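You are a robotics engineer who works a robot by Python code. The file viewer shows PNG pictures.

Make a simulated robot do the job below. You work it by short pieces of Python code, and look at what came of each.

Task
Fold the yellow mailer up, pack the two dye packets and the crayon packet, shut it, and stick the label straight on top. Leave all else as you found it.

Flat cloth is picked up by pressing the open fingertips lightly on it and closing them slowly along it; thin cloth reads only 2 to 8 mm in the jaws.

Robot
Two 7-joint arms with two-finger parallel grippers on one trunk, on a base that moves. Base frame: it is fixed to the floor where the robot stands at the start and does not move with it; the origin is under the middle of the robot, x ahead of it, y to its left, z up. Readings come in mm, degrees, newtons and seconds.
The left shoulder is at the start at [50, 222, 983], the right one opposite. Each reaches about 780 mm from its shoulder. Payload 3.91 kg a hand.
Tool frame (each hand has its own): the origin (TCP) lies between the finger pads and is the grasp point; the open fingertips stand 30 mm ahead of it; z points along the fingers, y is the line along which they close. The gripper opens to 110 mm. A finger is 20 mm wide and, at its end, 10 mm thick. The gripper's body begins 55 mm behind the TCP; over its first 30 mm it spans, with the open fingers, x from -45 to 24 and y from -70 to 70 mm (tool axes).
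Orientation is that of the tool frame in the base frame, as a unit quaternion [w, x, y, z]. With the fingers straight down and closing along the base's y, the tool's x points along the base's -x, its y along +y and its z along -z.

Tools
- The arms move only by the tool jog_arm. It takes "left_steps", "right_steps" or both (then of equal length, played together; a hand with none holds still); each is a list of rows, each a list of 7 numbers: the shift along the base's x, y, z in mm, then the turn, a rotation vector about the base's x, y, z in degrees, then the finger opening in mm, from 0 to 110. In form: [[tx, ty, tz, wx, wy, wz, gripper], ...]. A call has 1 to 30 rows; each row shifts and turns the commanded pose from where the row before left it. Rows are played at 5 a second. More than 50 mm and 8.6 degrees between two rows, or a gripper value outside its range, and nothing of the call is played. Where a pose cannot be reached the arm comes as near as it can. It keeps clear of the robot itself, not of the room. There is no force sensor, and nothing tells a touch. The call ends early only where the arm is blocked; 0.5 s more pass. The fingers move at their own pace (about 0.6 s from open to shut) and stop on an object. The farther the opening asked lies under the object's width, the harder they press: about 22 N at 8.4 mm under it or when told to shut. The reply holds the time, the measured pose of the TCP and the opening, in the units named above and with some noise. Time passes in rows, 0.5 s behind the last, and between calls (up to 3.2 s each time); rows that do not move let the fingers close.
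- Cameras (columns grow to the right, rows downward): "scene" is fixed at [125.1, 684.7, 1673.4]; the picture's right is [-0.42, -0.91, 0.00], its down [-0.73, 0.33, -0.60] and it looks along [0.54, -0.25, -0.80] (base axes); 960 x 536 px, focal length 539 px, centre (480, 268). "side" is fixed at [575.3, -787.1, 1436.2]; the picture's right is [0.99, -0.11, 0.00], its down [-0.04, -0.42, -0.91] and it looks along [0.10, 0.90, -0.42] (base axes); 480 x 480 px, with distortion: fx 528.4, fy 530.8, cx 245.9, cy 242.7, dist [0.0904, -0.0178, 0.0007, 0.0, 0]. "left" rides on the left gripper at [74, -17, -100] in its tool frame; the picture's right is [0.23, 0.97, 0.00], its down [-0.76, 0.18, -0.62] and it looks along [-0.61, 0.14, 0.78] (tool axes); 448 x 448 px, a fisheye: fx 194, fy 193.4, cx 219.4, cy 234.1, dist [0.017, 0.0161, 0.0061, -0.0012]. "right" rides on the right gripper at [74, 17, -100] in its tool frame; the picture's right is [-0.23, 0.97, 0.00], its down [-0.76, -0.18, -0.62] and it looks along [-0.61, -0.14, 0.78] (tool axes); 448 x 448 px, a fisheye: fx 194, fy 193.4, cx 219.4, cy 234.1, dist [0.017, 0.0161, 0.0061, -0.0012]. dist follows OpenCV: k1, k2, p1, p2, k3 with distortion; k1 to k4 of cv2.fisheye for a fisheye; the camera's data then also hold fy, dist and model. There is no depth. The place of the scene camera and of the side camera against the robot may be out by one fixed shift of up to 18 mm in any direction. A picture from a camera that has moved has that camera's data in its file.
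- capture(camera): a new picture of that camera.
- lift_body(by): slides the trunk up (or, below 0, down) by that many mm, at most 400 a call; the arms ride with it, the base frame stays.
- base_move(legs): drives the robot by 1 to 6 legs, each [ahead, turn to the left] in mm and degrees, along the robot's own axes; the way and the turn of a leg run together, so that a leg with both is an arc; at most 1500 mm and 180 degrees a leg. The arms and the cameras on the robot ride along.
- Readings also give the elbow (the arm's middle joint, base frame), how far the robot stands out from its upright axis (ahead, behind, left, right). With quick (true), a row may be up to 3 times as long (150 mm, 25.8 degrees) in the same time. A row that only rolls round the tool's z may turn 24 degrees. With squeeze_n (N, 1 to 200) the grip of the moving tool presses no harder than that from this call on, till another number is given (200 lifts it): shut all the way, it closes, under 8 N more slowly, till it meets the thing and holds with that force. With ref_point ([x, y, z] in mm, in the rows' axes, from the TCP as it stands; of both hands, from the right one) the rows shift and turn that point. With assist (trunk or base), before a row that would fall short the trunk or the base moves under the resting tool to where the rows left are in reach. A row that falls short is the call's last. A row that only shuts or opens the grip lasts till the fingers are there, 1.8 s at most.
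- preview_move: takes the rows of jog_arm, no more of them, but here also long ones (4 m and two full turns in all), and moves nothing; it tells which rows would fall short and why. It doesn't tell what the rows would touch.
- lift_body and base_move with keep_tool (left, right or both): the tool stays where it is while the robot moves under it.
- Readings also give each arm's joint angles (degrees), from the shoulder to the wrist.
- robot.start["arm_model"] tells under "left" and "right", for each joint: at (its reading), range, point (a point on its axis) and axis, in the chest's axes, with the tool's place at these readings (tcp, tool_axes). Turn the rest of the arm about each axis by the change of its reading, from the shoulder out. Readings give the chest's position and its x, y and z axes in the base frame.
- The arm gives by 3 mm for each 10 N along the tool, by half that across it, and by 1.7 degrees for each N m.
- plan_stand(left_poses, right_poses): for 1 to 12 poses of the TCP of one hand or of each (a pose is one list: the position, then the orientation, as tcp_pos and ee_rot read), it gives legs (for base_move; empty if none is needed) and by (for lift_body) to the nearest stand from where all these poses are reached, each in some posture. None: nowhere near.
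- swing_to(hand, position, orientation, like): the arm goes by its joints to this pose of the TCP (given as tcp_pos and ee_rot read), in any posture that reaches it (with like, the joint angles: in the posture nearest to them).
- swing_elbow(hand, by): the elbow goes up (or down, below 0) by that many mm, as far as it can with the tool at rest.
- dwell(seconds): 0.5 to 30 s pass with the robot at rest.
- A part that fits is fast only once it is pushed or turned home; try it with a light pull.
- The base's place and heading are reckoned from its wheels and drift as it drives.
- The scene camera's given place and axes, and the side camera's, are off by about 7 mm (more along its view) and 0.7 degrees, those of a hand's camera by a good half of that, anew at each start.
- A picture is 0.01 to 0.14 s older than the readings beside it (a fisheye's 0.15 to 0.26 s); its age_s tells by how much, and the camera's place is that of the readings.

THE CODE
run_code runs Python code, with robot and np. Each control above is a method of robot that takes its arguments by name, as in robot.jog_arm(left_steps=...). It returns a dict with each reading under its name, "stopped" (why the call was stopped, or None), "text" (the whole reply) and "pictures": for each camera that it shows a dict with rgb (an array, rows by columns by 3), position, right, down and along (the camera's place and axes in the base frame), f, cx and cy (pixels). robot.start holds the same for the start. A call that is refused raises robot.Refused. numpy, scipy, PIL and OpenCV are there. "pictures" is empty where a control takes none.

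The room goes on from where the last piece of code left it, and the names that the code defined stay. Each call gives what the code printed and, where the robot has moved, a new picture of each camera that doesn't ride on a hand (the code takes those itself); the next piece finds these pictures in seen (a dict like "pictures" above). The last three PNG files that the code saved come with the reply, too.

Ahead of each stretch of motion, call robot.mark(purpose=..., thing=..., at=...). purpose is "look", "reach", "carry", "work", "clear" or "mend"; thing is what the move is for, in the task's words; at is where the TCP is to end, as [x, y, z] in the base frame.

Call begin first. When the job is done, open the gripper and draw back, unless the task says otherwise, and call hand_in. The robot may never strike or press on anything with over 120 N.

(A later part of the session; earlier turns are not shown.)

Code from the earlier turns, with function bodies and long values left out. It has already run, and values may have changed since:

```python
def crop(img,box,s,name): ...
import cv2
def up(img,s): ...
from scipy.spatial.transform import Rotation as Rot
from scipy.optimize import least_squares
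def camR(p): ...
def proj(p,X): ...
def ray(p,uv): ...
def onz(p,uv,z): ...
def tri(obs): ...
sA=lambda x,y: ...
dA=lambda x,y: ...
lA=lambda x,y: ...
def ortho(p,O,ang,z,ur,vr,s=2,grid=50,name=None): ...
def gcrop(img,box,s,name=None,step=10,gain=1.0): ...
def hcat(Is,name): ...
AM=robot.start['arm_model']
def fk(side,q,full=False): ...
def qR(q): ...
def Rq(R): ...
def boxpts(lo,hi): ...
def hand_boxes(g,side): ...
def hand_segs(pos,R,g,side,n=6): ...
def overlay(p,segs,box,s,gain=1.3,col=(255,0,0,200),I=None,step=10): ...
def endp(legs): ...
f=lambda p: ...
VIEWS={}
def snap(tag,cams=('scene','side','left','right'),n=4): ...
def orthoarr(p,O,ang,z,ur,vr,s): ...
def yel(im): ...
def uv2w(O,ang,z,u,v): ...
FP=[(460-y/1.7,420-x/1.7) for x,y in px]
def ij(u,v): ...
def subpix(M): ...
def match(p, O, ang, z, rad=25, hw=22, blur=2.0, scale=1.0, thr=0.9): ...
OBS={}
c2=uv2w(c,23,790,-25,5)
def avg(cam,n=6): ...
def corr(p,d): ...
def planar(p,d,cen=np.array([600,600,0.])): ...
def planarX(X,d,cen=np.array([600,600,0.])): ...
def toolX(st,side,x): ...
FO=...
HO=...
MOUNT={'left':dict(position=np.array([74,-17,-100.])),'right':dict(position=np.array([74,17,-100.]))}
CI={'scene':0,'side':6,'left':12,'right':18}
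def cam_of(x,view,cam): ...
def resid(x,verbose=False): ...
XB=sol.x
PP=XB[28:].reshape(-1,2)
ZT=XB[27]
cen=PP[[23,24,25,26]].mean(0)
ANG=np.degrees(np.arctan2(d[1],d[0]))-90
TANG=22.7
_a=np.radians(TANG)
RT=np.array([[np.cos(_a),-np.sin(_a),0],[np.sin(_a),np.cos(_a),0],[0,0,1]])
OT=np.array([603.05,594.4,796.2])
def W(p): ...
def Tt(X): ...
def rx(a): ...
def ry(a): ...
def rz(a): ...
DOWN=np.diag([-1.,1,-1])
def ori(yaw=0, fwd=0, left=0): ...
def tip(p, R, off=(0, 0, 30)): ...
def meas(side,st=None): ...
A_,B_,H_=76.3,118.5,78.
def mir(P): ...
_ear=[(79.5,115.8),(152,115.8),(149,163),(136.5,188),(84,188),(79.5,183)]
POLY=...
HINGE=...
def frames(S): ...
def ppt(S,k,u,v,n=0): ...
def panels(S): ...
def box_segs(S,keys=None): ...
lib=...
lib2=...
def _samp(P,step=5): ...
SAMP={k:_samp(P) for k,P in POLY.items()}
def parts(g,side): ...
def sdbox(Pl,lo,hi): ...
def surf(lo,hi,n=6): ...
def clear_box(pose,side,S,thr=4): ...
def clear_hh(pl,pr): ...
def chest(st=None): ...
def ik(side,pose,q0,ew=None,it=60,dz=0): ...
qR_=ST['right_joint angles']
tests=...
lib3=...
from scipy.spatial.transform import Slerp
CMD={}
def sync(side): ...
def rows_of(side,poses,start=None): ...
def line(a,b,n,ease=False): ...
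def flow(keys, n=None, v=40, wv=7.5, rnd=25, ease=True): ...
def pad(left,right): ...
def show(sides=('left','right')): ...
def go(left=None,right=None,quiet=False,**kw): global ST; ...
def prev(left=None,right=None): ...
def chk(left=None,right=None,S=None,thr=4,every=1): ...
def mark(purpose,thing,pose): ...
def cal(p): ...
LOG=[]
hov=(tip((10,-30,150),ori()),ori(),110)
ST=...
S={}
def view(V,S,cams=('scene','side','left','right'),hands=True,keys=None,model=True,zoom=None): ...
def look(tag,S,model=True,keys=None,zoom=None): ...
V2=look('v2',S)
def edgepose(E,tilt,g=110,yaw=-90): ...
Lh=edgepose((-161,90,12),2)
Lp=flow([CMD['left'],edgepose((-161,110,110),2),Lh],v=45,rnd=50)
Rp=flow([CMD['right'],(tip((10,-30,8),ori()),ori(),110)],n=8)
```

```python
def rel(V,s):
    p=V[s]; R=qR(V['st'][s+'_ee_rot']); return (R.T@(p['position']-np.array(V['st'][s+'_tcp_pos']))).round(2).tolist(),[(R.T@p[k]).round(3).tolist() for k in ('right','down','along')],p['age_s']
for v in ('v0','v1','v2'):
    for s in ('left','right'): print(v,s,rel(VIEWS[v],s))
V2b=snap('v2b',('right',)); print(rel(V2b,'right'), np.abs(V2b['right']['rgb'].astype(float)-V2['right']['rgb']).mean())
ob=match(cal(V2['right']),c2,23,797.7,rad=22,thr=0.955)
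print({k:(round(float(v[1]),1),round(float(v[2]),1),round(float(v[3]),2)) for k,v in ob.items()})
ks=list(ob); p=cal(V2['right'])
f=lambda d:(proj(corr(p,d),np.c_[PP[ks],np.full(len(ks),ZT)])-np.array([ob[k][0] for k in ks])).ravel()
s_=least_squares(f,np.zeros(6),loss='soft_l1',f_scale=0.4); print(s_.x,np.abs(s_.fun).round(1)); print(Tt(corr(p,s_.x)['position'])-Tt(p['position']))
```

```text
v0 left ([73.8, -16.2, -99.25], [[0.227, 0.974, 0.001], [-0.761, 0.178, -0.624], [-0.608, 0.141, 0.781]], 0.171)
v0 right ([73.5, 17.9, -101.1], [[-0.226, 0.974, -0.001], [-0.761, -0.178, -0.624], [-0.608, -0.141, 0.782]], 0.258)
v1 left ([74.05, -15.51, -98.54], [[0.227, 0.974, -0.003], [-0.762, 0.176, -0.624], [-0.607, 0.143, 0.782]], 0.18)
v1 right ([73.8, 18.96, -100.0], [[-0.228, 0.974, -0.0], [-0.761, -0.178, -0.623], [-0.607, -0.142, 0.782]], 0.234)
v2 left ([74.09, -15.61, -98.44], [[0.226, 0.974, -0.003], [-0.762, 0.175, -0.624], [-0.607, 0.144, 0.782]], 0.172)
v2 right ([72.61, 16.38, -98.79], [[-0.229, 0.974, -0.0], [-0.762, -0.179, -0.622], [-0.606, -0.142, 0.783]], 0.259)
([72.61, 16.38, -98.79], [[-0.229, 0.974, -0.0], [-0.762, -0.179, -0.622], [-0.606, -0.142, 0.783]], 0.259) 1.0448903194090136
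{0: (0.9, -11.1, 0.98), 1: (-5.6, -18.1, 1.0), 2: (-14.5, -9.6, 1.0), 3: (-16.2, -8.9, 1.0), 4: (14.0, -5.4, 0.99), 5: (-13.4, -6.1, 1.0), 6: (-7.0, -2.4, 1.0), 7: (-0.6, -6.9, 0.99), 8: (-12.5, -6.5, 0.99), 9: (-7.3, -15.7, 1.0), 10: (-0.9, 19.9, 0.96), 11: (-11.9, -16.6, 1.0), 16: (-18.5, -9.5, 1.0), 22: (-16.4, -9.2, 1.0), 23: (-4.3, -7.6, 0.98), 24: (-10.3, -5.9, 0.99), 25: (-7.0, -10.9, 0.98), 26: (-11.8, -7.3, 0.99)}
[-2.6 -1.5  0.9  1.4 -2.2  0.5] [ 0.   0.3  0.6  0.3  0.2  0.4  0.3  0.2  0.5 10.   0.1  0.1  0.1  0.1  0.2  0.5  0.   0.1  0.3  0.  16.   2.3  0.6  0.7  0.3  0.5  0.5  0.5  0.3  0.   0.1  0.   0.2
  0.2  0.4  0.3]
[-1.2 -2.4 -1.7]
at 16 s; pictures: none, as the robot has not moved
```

```python
Lh2=edgepose((-161,130,110),2)
for t in (Lh2,Lh,edgepose((-138,90,44),25),edgepose((-49,90,48),25)):
    for ew in (-150,-80,0): print(*ik('left',t,[50,40,-70,100,70,-90,0],ew))
q,_,_=ik('left',Lh2,[50,40,-70,100,70,-90,0],-60)
mark('reach','yellow mailer front wall',Lh)
try:
    ST=robot.swing_to(hand='left',position=[float(x) for x in W(Lh2[0])],orientation=Rq(RT@Lh2[1]),like=[float(x) for x in q])
    CMD['left']=Lh2; show()
    Lp=flow([CMD['left'],edgepose((-161,90,50),2),Lh],n=7,rnd=30)
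    Rp=flow([CMD['right'],(tip((10,-30,8),ori()),ori(),110)],n=7)
    chk(Lp,Rp,S,every=2); prev(Lp,Rp)
except robot.Refused as e: print('refused',e)
```

```text
[  55.5   39.4  -51.1  121.8   72.  -115.   -18.7] 0.0 [-211.9  373.7  212.1]
[  67.    44.7  -64.8  121.8   78.4 -105.   -15.9] 0.0 [-206.2  393.2  257.7]
[ 90.   48.1 -91.2 121.8  87.4 -88.5 -13.8] 0.0 [-201.9  404.8  337.3]
[  51.8   35.9  -66.9  115.3   59.8 -100.4  -17.6] 0.0 [-214.8  356.5  187.9]
[ 70.7  39.1 -88.7 115.3  69.8 -86.1 -10.9] 0.0 [-187.1  368.2  257.5]
[  91.7   35.9 -113.   115.3   79.4  -69.3   -6.1] 0.0 [-165.6  354.5  337.1]
[  50.8   37.7  -65.9  131.2   39.4 -104.   -11.6] 0.0 [-221.   364.8  188. ]
[ 69.8  41.5 -85.7 131.2  47.6 -93.2  -0.2] 0.0 [-194.3  378.2  257.6]
[  91.4   39.5 -107.9  131.2   54.1  -80.    10.5] 0.0 [-175.   369.8  337.2]
[ 52.6  32.6 -59.  112.6  40.  -98.4 -26. ] 0.0 [-205.2  342.4  188.1]
[ 70.3  38.  -80.1 112.6  50.6 -87.1 -14.9] 0.0 [-183.9  363.4  257.6]
[  91.1   37.4 -104.4  112.6   59.8  -73.2   -5.1] 0.0 [-168.9  360.2  337.2]
left tcp [-107.1  130.3  141.5] err [ 0.   0.3 -0.4] rot err [0.1 0.2 0.1] g 110.1 q [73, 46, -71, 122, 81, -101, -15] elb [-202.  397.  277.]
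right tcp [  9.6 -29.2 181. ] err [-0.4  0.8  1. ] rot err [ 0.1 -0.2 -0.1] g 110.1 q [90, 8, -84, 71, 88, -96, 61] elb [-146. -270.  338.]
left 7 rows; max step 19.3 0.0
right 7 rows; max step 24.9 0.0
0 (71.6, 'wrist/cam') ('L', {}) ('R', {})
2 (50.5, 'side/cam') ('L', {}) ('R', {})
4 (38.2, 'side/cam') ('L', {}) ('R', {})
6 (38.0, 'side/cam') ('L', {}) ('R', {})
every row is in reach
at 19 s; pictures: scene, side
```

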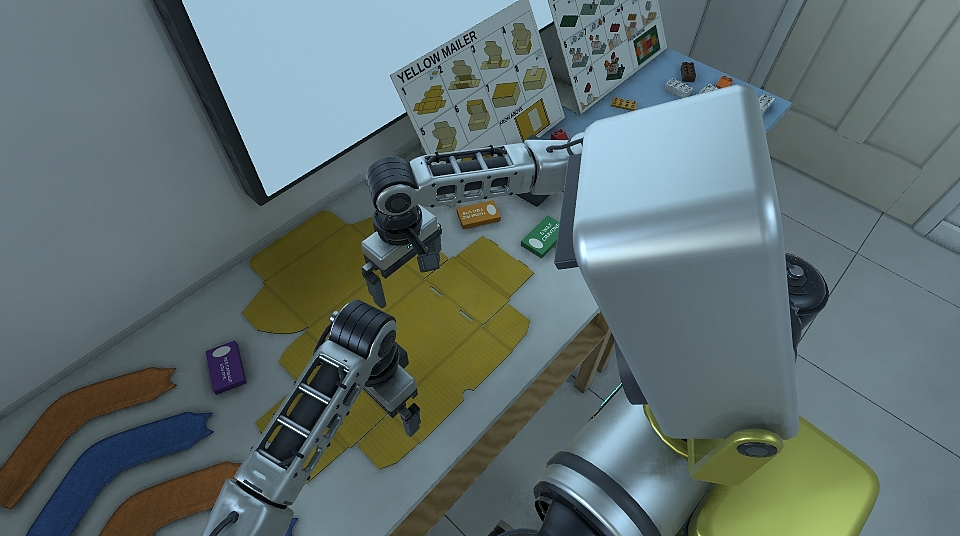

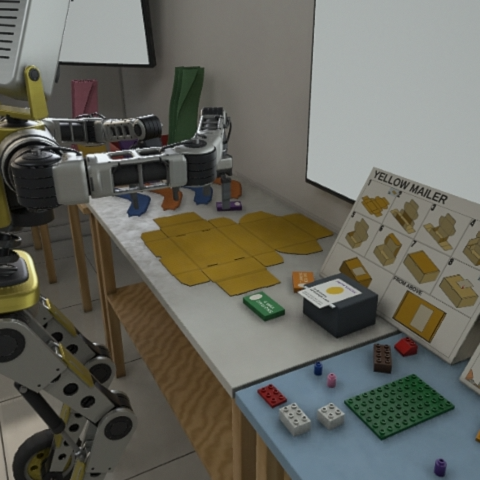

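```python
V3=snap('v3')
mark('reach','yellow mailer front wall',Lh)
Rh=lambda w:(tip((10,-30,w),ori()),ori(),110)
Rp=flow([CMD['right'],Rh(7)],n=7)+line(Rh(7),Rh(-2.5),3)
go(Lp,Rp)
V4=look('v4',S)
```

```text
["left joints allow a turn about the tool's z of: [160.0, -200.0]", "right joints allow a turn about the tool's z of: [110.0, -230.0]"]
t 21.2 chest [-484.  -14.  334.]
left tcp [-107.9   90.2   41.9] err [-0.8  0.2 -2. ] rot err [-0.1 -0.1 -0. ] g 110.1 q [63, 39, -80, 116, 66, -92, -13] elb [-199.  369.  224.]
right tcp [ 11.3 -28.4  37.1] err [1.3 1.6 9.6] rot err [ 0.1 -0.5 -0.2] g 110.0 q [77, 6, -91, 67, 79, -82, 59] elb [-156. -262.  267.]
at 21 s; pictures: scene, side, a.png, b.png
```

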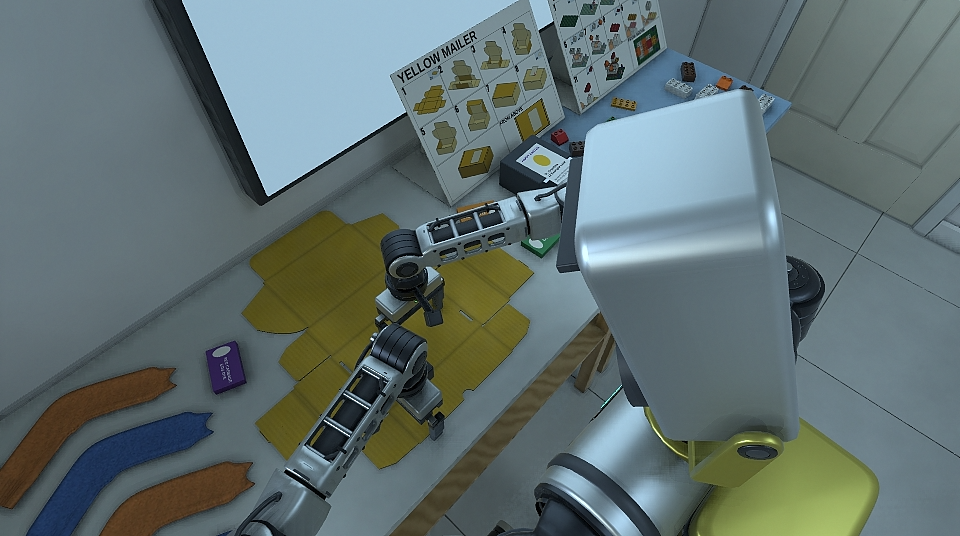

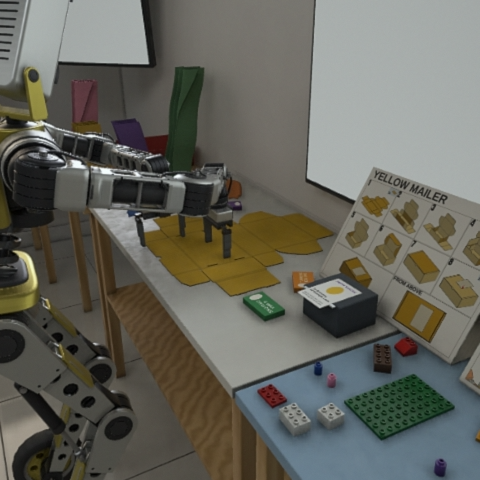

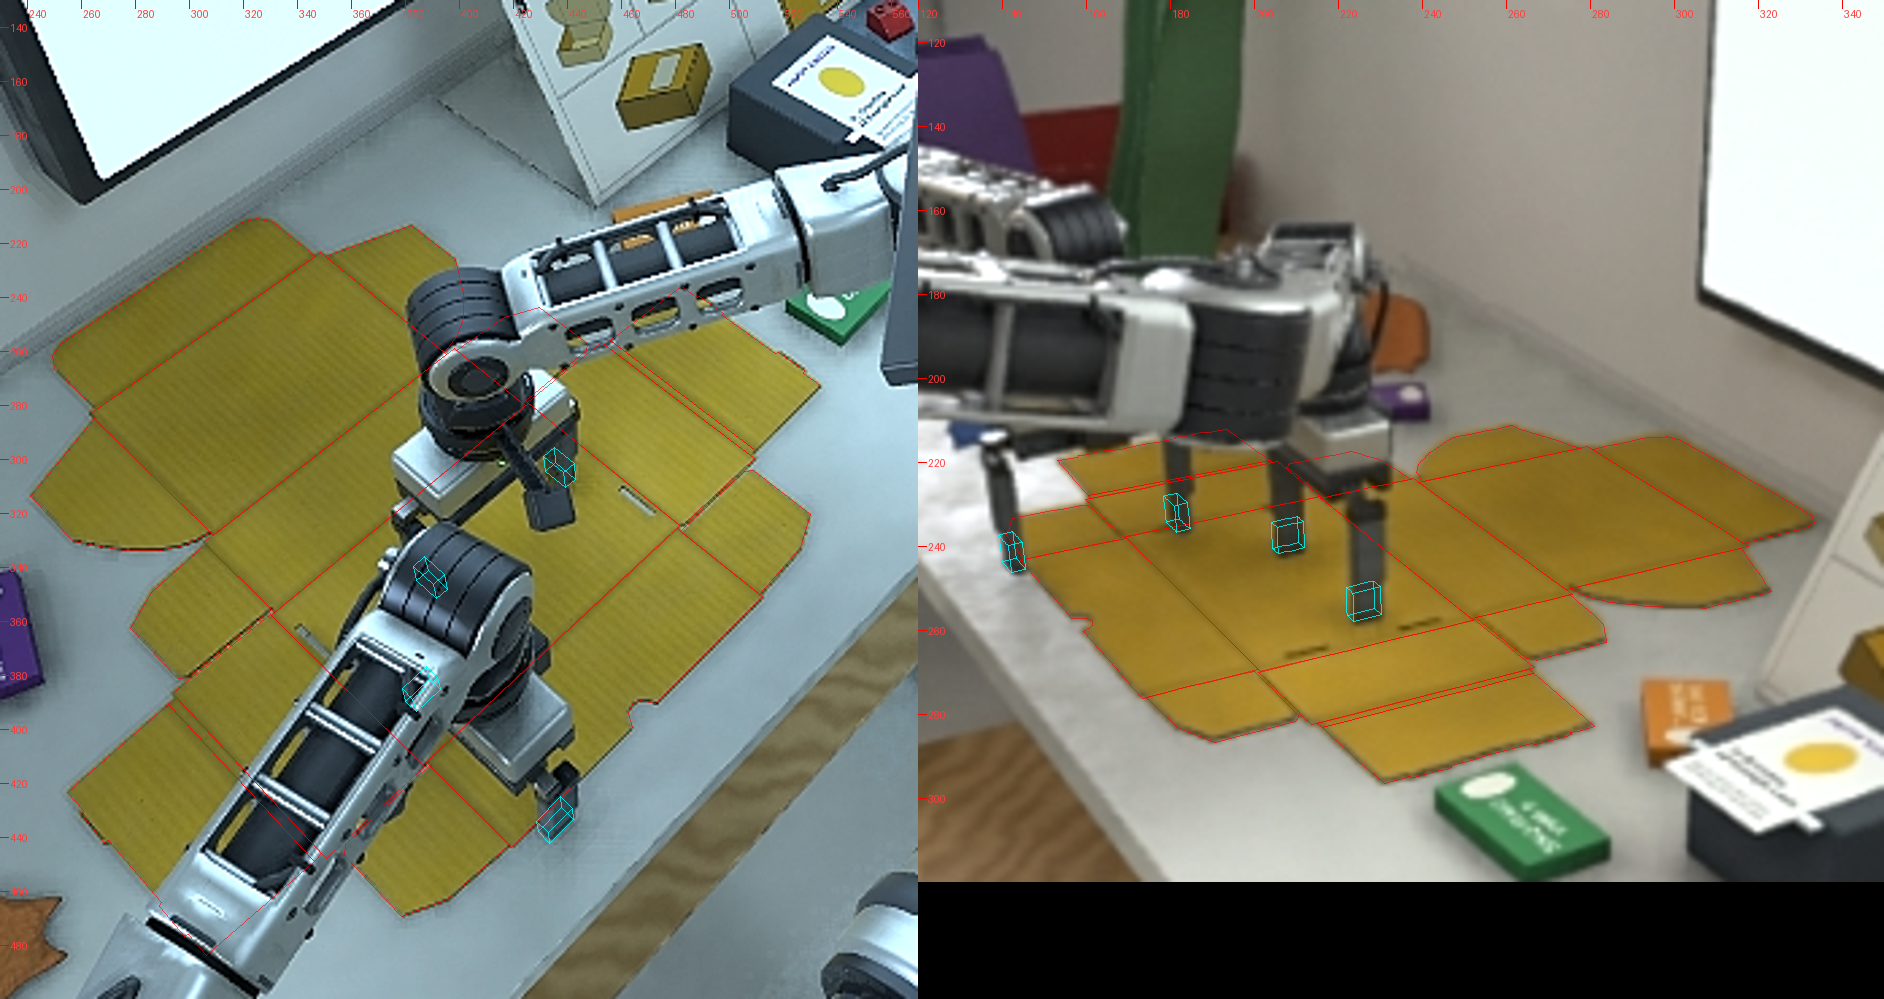

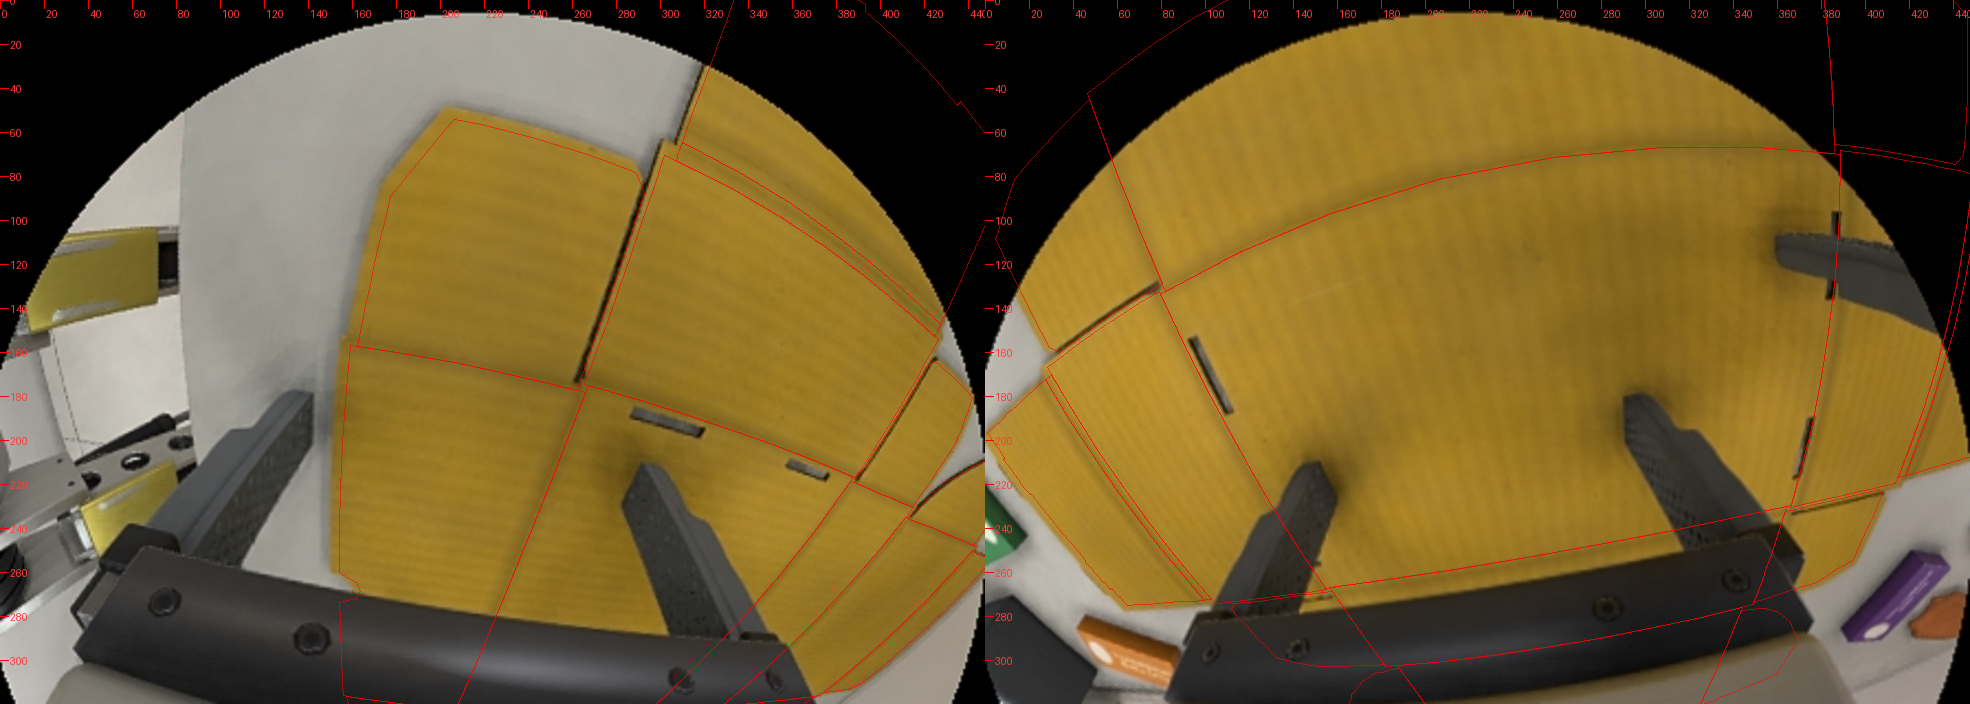

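```python
c3=np.r_[cen,0]
def match2(p,z,scale,rad=8,hw=16,thr=0.93):
    return match(p,c3,ANG+0.3,z,rad=rad,hw=hw,scale=scale,thr=thr,blur=1.0)
for key in (('v3','right'),('v4','left'),('v4','right')):
    OBS[key]=match2(cal(VIEWS[key[0]][key[1]]),803,0.985)
    print(key,{k:(round(float(v[1]),1),round(float(v[2]),1),round(float(v[3]),2)) for k,v in OBS[key].items()})
hcat([overlay(cal(V4['side']),[],(130,205,240,265),10,gain=1.5),overlay(cal(V4['scene']),[],(410,400,460,450),10,gain=1.5)],'a.png')
print(rel(V3,'right'),rel(V4,'left'),rel(V4,'right'))
```

```text
('v3', 'right') {1: (-5.9, -2.3, 0.99), 2: (0.9, 1.2, 1.0), 3: (-1.7, 2.6, 1.0), 5: (-0.1, 1.0, 1.0), 6: (-0.1, 0.4, 1.0), 7: (-1.4, -1.1, 0.99), 8: (0.2, 1.5, 0.99), 9: (-5.4, -1.2, 0.99), 11: (-6.5, -0.4, 0.99), 16: (-4.2, 4.0, 1.0), 22: (-4.2, 3.3, 0.98), 23: (-2.0, -0.3, 0.99), 24: (-0.6, 1.7, 0.99), 25: (-4.0, 0.0, 0.99), 26: (-1.9, 2.2, 0.98)}
('v4', 'left') {4: (-2.6, 2.5, 0.99), 7: (-4.5, 2.6, 0.99), 23: (-5.8, 4.1, 0.95)}
('v4', 'right') {2: (1.5, 0.5, 0.98), 3: (-0.3, 1.5, 0.99), 8: (0.7, 1.1, 0.99), 9: (-4.7, -2.1, 0.99), 11: (-6.0, -1.1, 0.99), 24: (-0.1, 2.1, 0.93)}
([73.25, 17.24, -98.8], [[-0.226, 0.974, 0.001], [-0.762, -0.176, -0.623], [-0.607, -0.142, 0.782]], 0.236) ([75.65, -17.19, -99.64], [[0.226, 0.974, 0.002], [-0.762, 0.178, -0.623], [-0.607, 0.139, 0.782]], 0.193) ([73.48, 17.26, -100.5], [[-0.226, 0.974, 0.003], [-0.762, -0.175, -0.623], [-0.607, -0.143, 0.782]], 0.248)
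at 21 s; pictures: a.png
```

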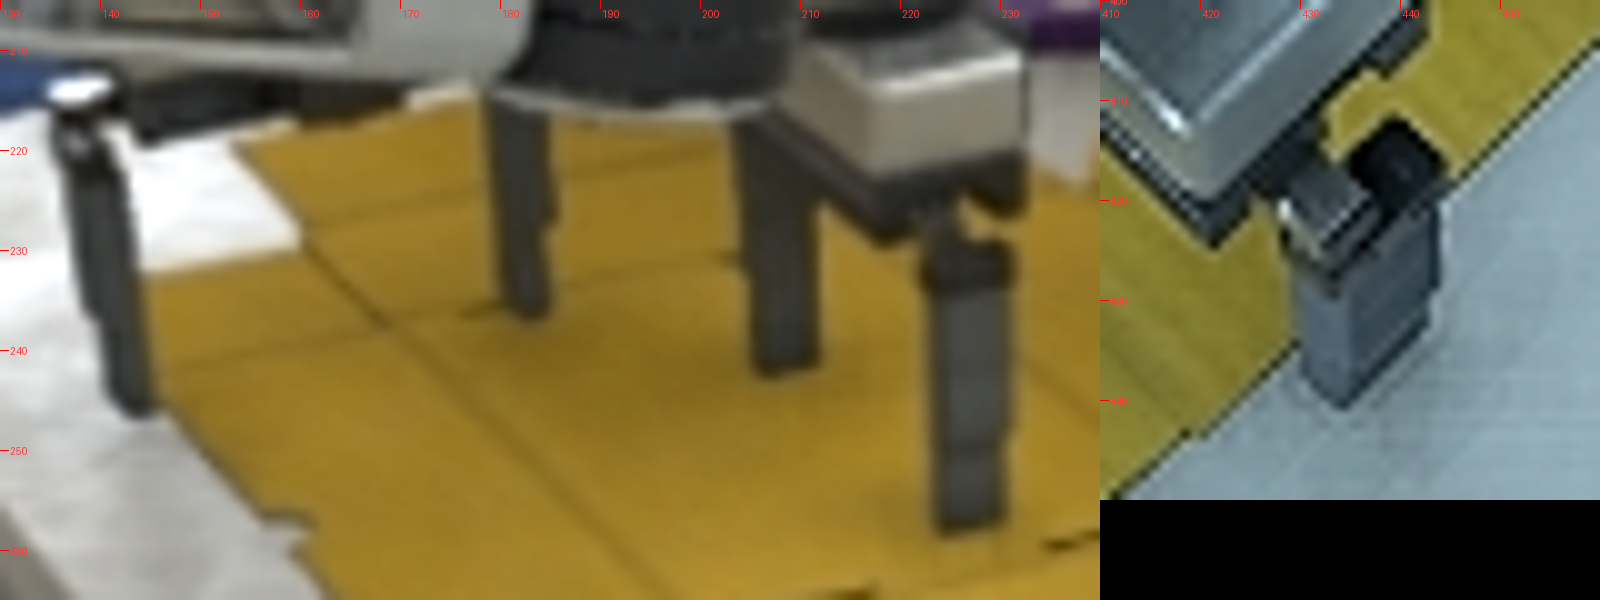

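```python
FO+= [('v4','side','right',(10,-65,30),(223.9,258.9)),('v4','side','right',(-10,-65,30),(231.0,257.6)),('v4','side','right',(10,55,30),(205.6,243.0)),('v4','side','right',(-10,55,30),(212.2,241.8)),
      ('v4','scene','left',(10,-65,30),(434.3,441.2)),('v4','scene','left',(-10,-65,30),(443.0,432.3))]
HV=[k for k in OBS if k[1] in('left','right')]
NP_=len(FP)
def resid(x,verbose=False):
    zt=x[27]; PP=x[28:28+2*NP_].reshape(-1,2); nu=x[28+2*NP_:].reshape(-1,6); res=[]
    for (view_,cam),ob in OBS.items():
        p=cam_of(x,view_,cam); ks=list(ob)
        if (view_,cam) in HV: p=corr(p,nu[HV.index((view_,cam))])
        if not ks: continue
        e=proj(p,np.c_[PP[ks],np.full(len(ks),zt)])-np.array([ob[k][0] for k in ks])
        if verbose: print(view_,cam,len(ks),np.sqrt((e**2).mean()).round(2))
        res.append(e.ravel()/(0.6 if view_ in('v3','v4') else 0.35))
    for view_,cam,side,xt,uv in FO:
        X=toolX(VIEWS[view_]['st'],side,xt)
        if view_=='v0': X=planarX(X,x[24:27])
        e=proj(cam_of(x,view_,cam),X)[0]-uv
        if verbose: print('  ',view_,cam,side,e)
        res.append(e/0.8)
    for s in HO:
        e=proj(corr(MOUNT[s],x[CI[s]:CI[s]+6]),[a for a,b in HO[s]])-np.array([b for a,b in HO[s]])
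        if verbose: print('  hand',s,e.ravel())
        res.append(e.ravel()/1.0)
    sg=np.array([12,12,14,.6,.6,.6]*2+[2.5,2.5,5,.4,.4,.4]*2+[15,15,1.5])
    res.append(x[:27]/sg); res.append((nu/[.8,.8,.8,.12,.12,.12]).ravel()); res.append([(zt-803.3)/0.8])
    return np.concatenate(res)
for s,sg_ in (('left',1),('right',-1)):
    MOUNT[s].update(right=np.array([.2265*sg_,.974,0]),down=np.array([-.7615,.177*sg_,-.6235]),along=np.array([-.607,.1415*sg_,.782]))
x0=np.r_[XB[:28+2*NP_],np.zeros(6*len(HV))]
sol=least_squares(resid,x0,loss='soft_l1'); XB=sol.x; resid(XB,True)
np.set_printoptions(precision=2); print(XB[:24].reshape(4,6),XB[24:28]); print(HV); print(XB[28+2*NP_:].reshape(-1,6)); np.set_printoptions(precision=1)
PP2=XB[28:28+2*NP_].reshape(-1,2)
A0=(np.c_[PP,np.zeros(NP_)]-OT)@RT; A1=(np.c_[PP2,np.zeros(NP_)]-OT)@RT
z0=A0[:,0]+1j*A0[:,1]; z1=A1[:,0]+1j*A1[:,1]; k_,t_=np.linalg.lstsq(np.c_[z0,np.ones(NP_)],z1,rcond=None)[0]
print('scale',abs(k_),'rot',np.degrees(np.angle(k_)),'shift',t_)
```

```text
v0 scene 27 0.11
v0 side 23 0.17
v0 left 9 0.09
v0 right 3 0.05
v1 left 11 0.12
v1 right 16 0.11
v3 right 15 0.16
v4 left 3 0.14
v4 right 6 0.15
   v0 scene right [ 0.3 -0.6]
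   v0 scene right [ 0.3 -0.2]
   v0 scene left [-0.7  0.2]
   v0 scene left [-0.4  0.3]
   v0 scene left [-0.3  0.5]
   v0 side left [0.  0.3]
   v0 side left [0.2 0.3]
   v0 side left [-0.1  0.3]
   v0 side right [-0.1  0.2]
   v0 side right [-0.3  0.1]
   v0 side right [0.  0.1]
   v0 side right [0.1 0.2]
   v1 scene right [1.1 0.3]
   v1 scene right [ 1.1 -1. ]
   v1 scene right [0.4 0.1]
   v4 side right [ 0.6 -0.1]
   v4 side right [ 0.  -0.3]
   v4 side right [ 0.8 -0.3]
   v4 side right [ 0.4 -0.5]
   v4 scene left [-0.2  0.5]
   v4 scene left [-0.1  0.5]
  hand left [ 0.5 -1.1 -0.2  0.9 -0.2 -1.1 -1.3  0.3]
  hand right [ 0.4 -0.1  0.9 -0.1 -0.3  0.5 -0.6  1.7]
[[ 5.4  -1.9  -2.53  0.37 -0.45  0.05]
 [-0.81  1.46 -0.17 -0.46  0.09 -0.05]
 [ 1.16  0.23 11.4  -0.26 -0.07  0.23]
 [-0.51  0.11  0.62  0.28  0.05 -0.08]] [-10.89   2.96   0.45 800.05]
[('v0', 'left'), ('v0', 'right'), ('v1', 'left'), ('v1', 'right'), ('v3', 'right'), ('v4', 'left'), ('v4', 'right')]
[[ 0.25  0.1  -0.12  0.02 -0.02 -0.02]
 [-0.05 -0.22 -0.02 -0.04  0.    0.04]
 [-0.06 -0.18 -0.48 -0.07  0.01  0.05]
 [-0.07 -0.08 -1.31  0.03 -0.02  0.04]
 [-0.21  0.18 -0.2   0.02  0.03 -0.04]
 [ 0.51  0.95  0.63  0.05 -0.03 -0.01]
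 [ 0.07 -1.15  0.29 -0.05  0.   -0.03]]
scale 0.9969807187226739 rot 0.053538338398809594 shift (-1.0037200421633414+2.4204019724172907j)
at 21 s; pictures: none, as the robot has not moved
```

```python
OT=OT+RT@np.array([-1.0,2.4,0]); 
for s in CMD: CMD[s]=(CMD[s][0]-[-1.0,2.4,0],CMD[s][1],CMD[s][2])
A_,B_=76.3,118.5
def sh(pose,d,g=None): return (pose[0]+np.array(d,float),pose[1],pose[2] if g is None else g)
def tp(side,off,st=None):
    p,R,g=meas(side,st); return p+R@np.array(off,float)
go(line(CMD['left'],sh(CMD['left'],(0,0,-9)),3),line(CMD['right'],sh(CMD['right'],(0,0,4)),3))
print('E',tp('left',(0,-55,30)),'outer',tp('left',(0,-65,30)),'far',tp('left',(0,55,30)),'R',tp('right',(0,55,30)),tp('right',(0,-55,30)))
V5=snap('v5')
hcat([gcrop(V5['left']['rgb'],(100,150,190,240),9,gain=1.5),gcrop(V5['right']['rgb'],(120,180,200,260),10,gain=1.5)],'a.png')
hcat([ortho(cal(V5['left']),OT,TANG,800.0,(-200,0),(0,200),4,10),ortho(cal(V5['left']),OT,TANG,803,(-200,0),(0,200),4,10)],'b.png')
```

```text
["left joints allow a turn about the tool's z of: [160.0, -200.0]", "right joints allow a turn about the tool's z of: [110.0, -230.0]"]
t 22.0 chest [-482.  -16.  334.]
left tcp [-107.    88.4   36.1] err [-0.9  0.8  1.2] rot err [-0.1  0.  -0. ] g 110.0 q [62, 39, -80, 115, 66, -92, -14] elb [-200.  364.  222.]
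right tcp [ 12.4 -30.8  37.1] err [1.4 1.6 5.6] rot err [ 0.1 -0.5 -0.2] g 110.0 q [77, 6, -91, 67, 79, -82, 59] elb [-153. -264.  267.]
E [-160.9   88.4    4.2] outer [-170.9   88.4    3.9] far [-51.   88.4   8. ] R [12.8 24.3  7.2] [ 12.4 -85.7   7. ]
at 22 s; pictures: scene, side, a.png, b.png
```

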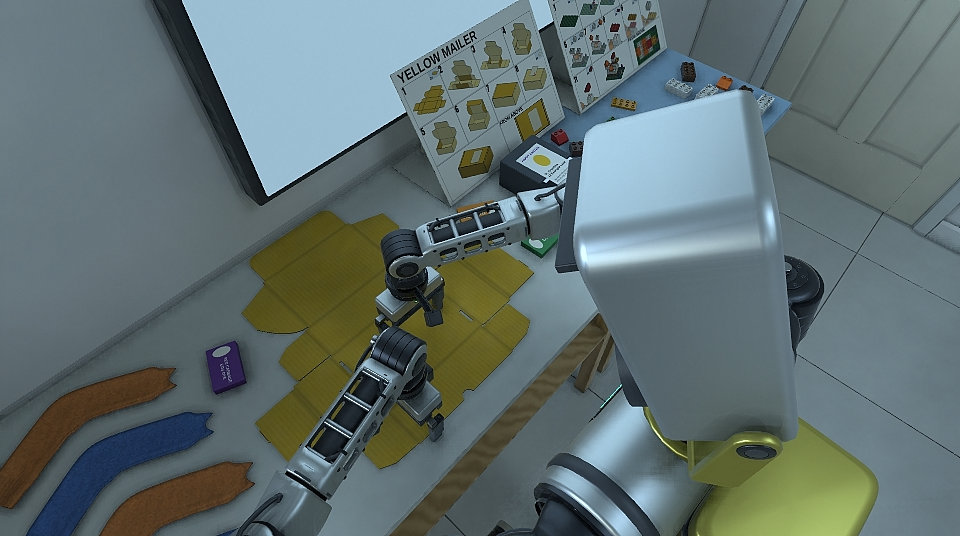

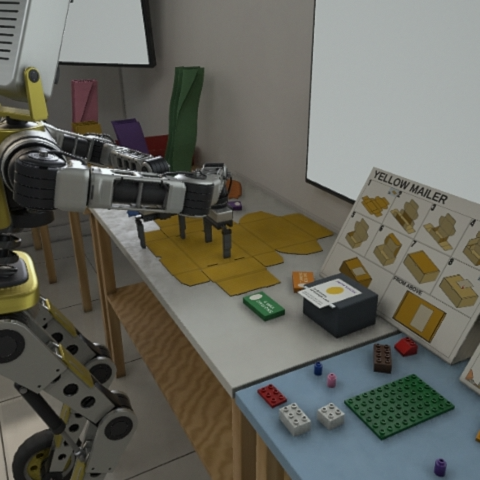

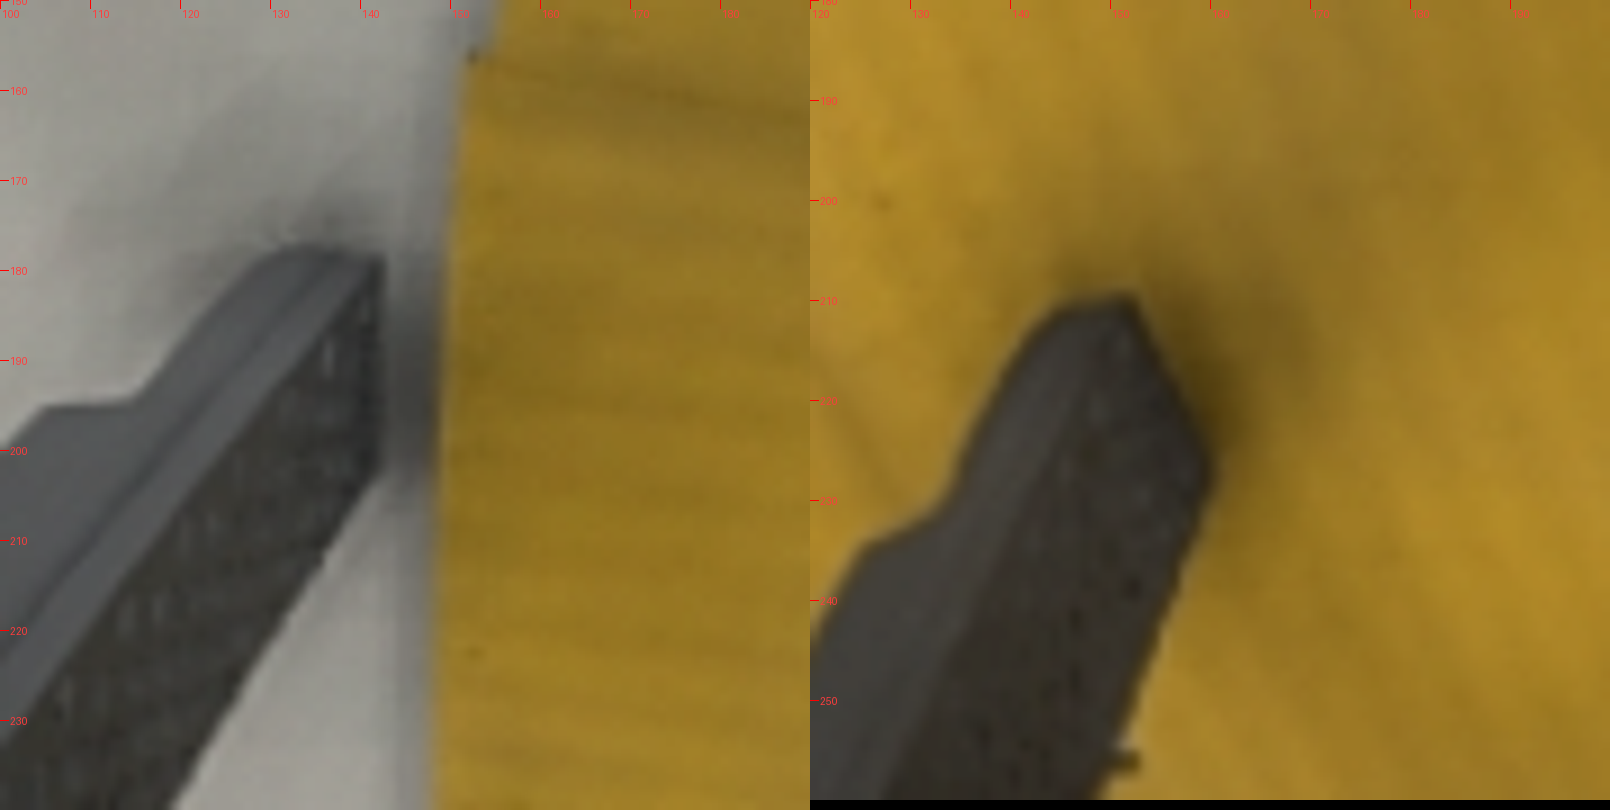

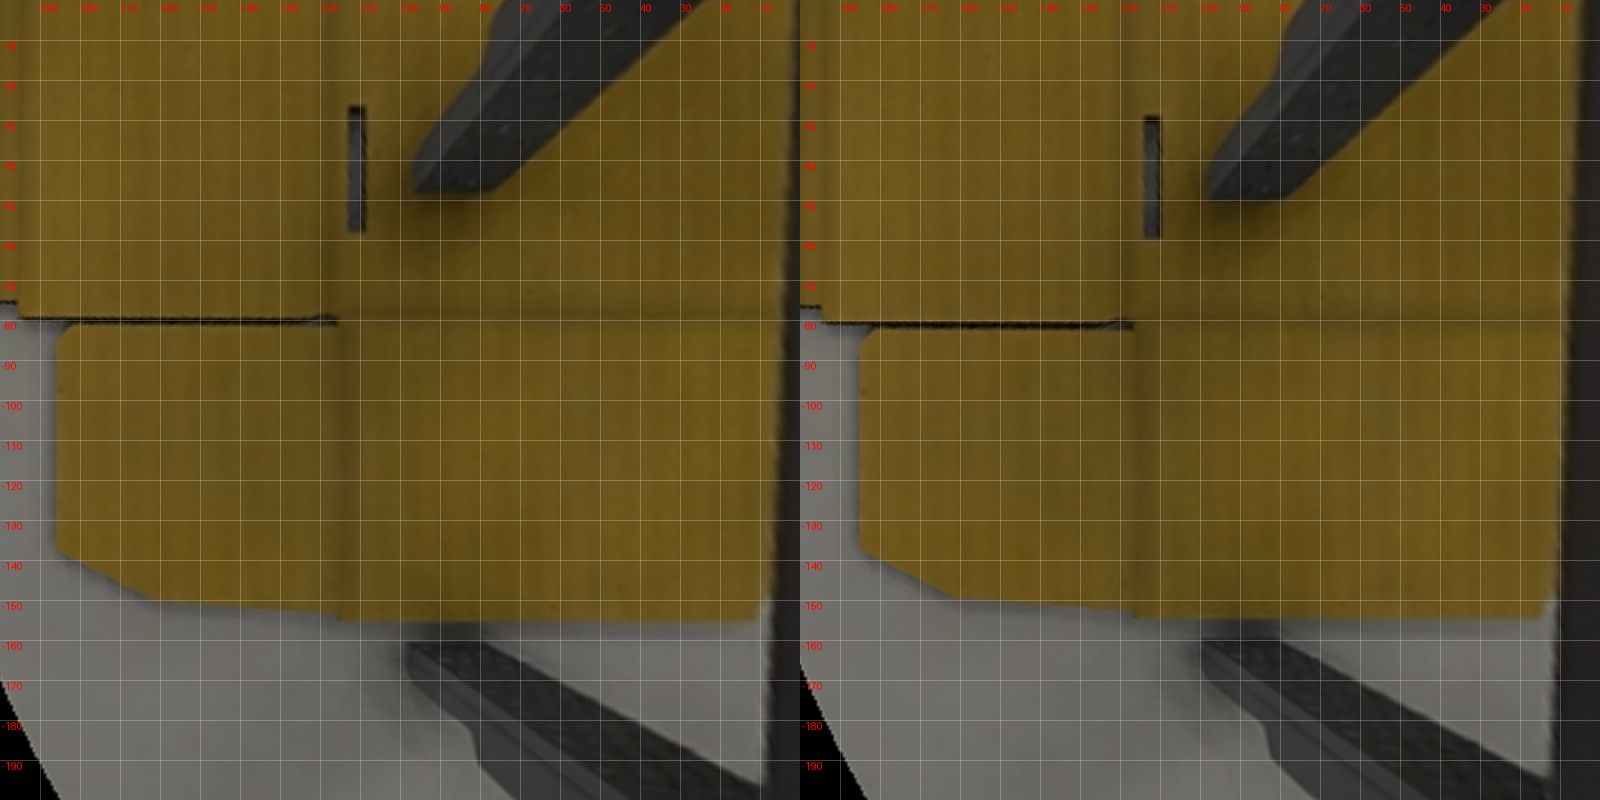

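```python
dz=800.0-OT[2]; OT[2]=800.0
for s in CMD: CMD[s]=(CMD[s][0]-[0,0,dz],CMD[s][1],CMD[s][2])
E0=CMD['left'][0]+CMD['left'][1]@np.array([0,-55,30]); print(E0)
hu,hw,r0=-77.7,1.8,73.3
arcE=lambda th,r=r0:edgepose((hu-r*np.cos(np.radians(th)),E0[1],hw+r*np.sin(np.radians(th))),2)
Lin=line(CMD['left'],edgepose((hu-r0,E0[1],E0[2]),2),3)
Lp=Lin+[Lin[-1]]+[arcE(t) for t in (0,2.5,6,11,17,24,31)]
mark('work','yellow mailer front wall',arcE(115))
go(Lp)
print('E',tp('left',(0,-55,30)))
V6=snap('v6',n=2)
def isyel(V,cam,p):
    q=proj(cal(V[cam]),W(p))[0]; im=V[cam]['rgb'][int(q[1])-1:int(q[1])+2,int(q[0])-1:int(q[0])+2].astype(float); return float(yel(im).mean())
y_=isyel(V6,'side',(-150,-170+20,2)); print('yellow at flat edge',y_,isyel(V5,'side',(-150,-150,2)))
S={'front':31}
Is=view(V6,S); hcat(Is[:2],'a.png'); hcat(Is[2:],'b.png')
```

```text
[-160.    87.6   -0.8]
["left joints allow a turn about the tool's z of: [160.0, -190.0]"]
t 24.8 chest [-483.  -16.  332.]
left tcp [-85.2  87.   70.5] err [ 1.4 -0.6 -1. ] rot err [-0.1  0.  -0. ] g 110.1 q [67, 38, -78, 113, 71, -95, -15] elb [-183.  360.  241.]
right tcp [ 12.4 -31.2  32.6] err [1.4 1.2 4.9] rot err [ 0.  -0.5 -0.2] g 109.7 q [77, 6, -91, 67, 79, -82, 59] elb [-154. -264.  266.]
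E [-139.2   87.    38.6]
yellow at flat edge 0.8415945768356323 0.8585479259490967
at 25 s; pictures: scene, side, a.png, b.png
```

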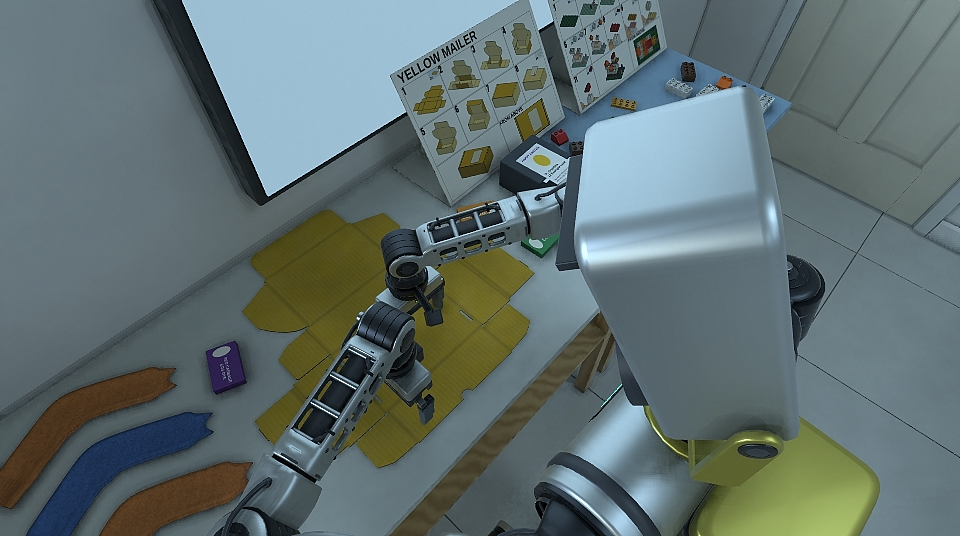

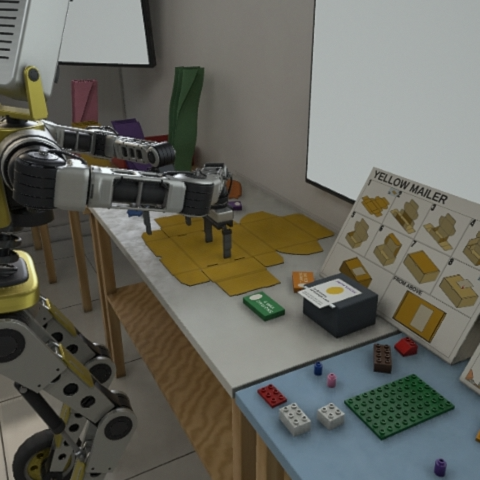

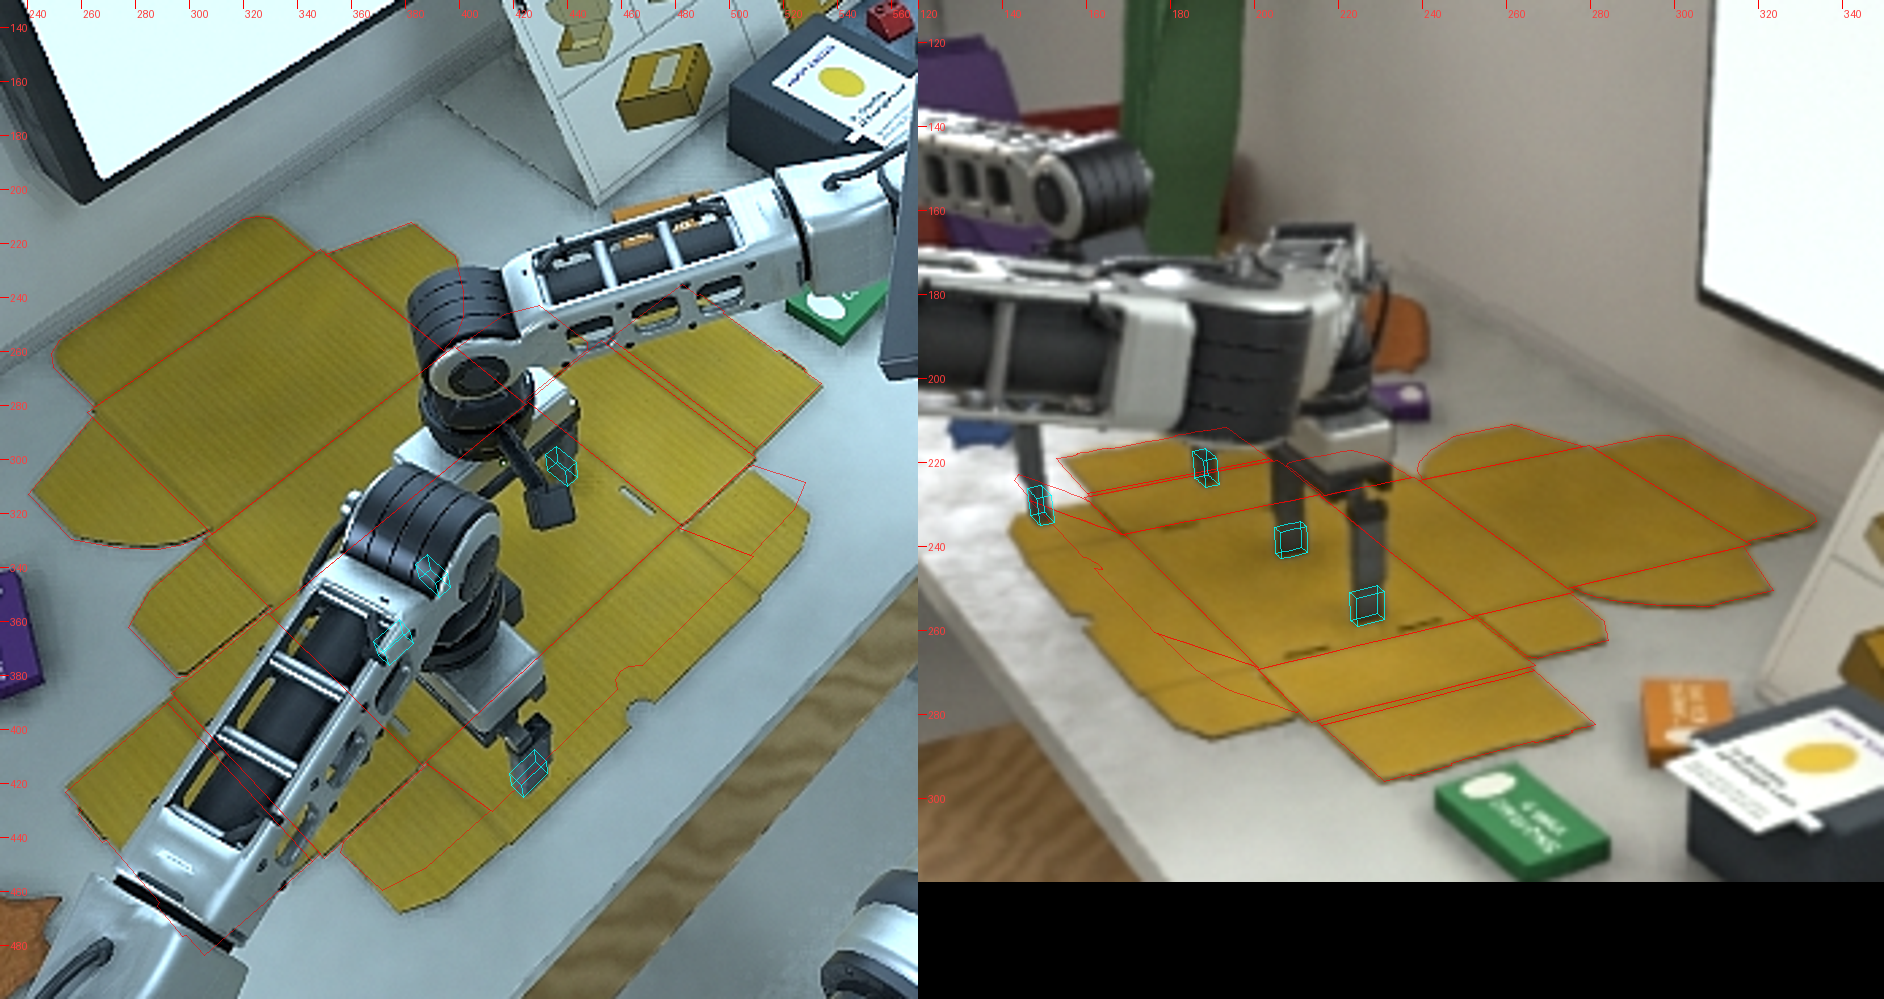

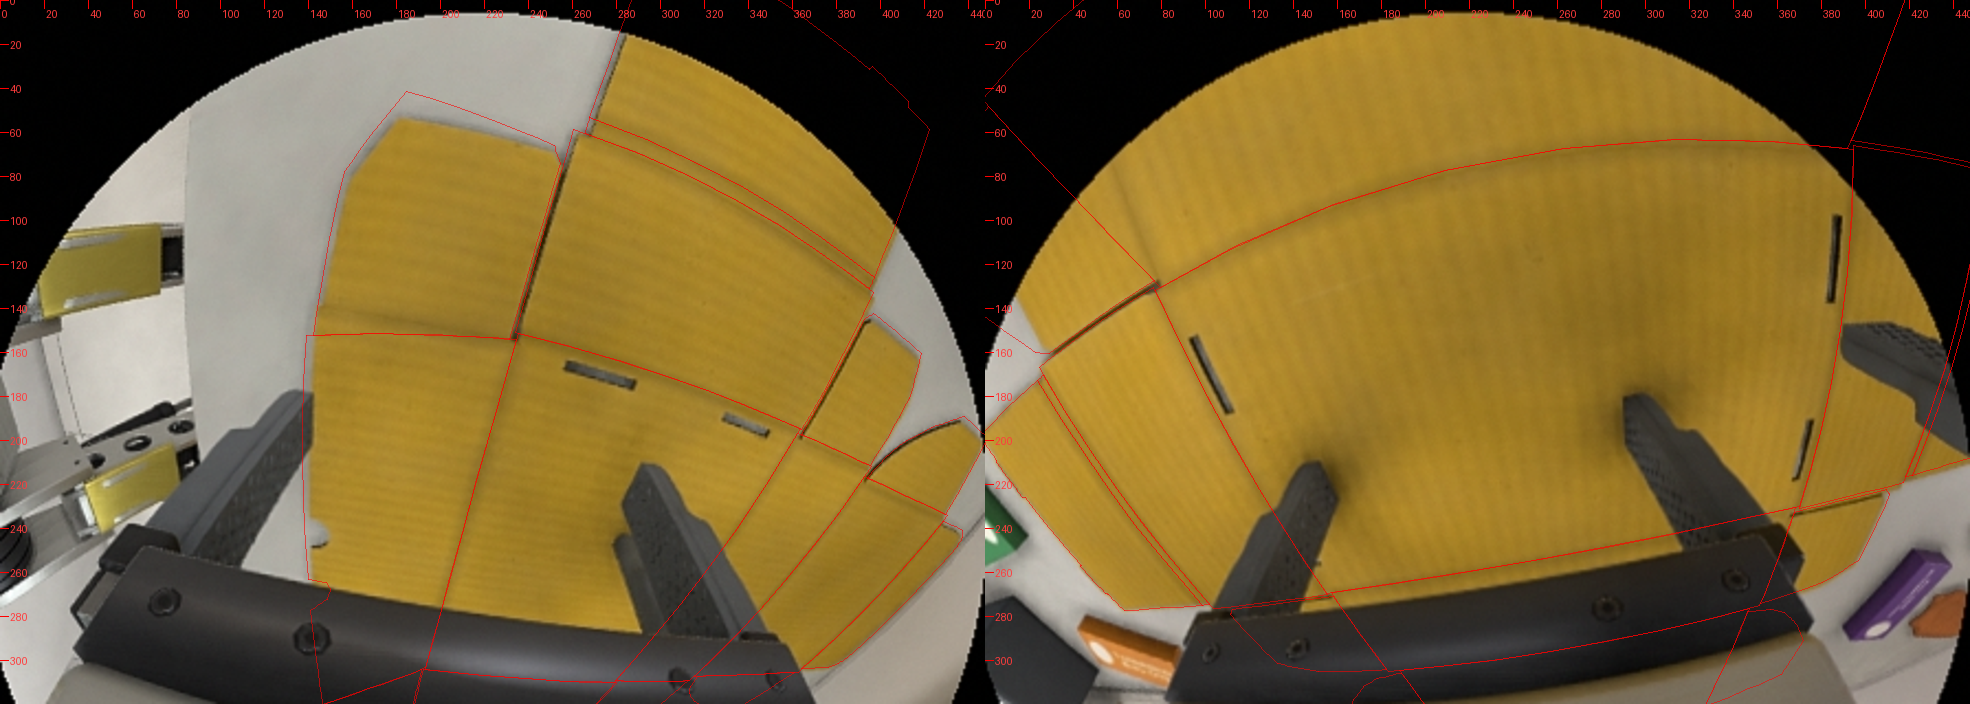

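```python
V6=snap('v6',n=8)
a=gcrop(V5['side']['rgb'],(135,220,225,295),9,gain=1.5); b=gcrop(V6['side']['rgb'],(135,220,225,295),9,gain=1.5); hcat([a,b],'a.png')
hcat([ortho(cal(V5['scene']),OT,TANG,802.4,(-200,0),(-200,200),2.3,20),ortho(cal(V6['scene']),OT,TANG,802.4,(-200,0),(-200,200),2.3,20)],'b.png')
hcat([ortho(cal(V5['left']),OT,TANG,802.4,(-200,0),(0,200),4,10),ortho(cal(V6['left']),OT,TANG,802.4,(-200,0),(0,200),4,10)],'c.png')
print(rel(V5,'left'),rel(V6,'left'))
```

```text
([73.82, -16.88, -98.62], [[0.228, 0.974, -0.001], [-0.763, 0.178, -0.622], [-0.606, 0.143, 0.783]], 0.19) ([73.9, -18.33, -99.47], [[0.228, 0.974, -0.001], [-0.761, 0.178, -0.623], [-0.607, 0.143, 0.782]], 0.187)
at 25 s; pictures: a.png, b.png, c.png
```

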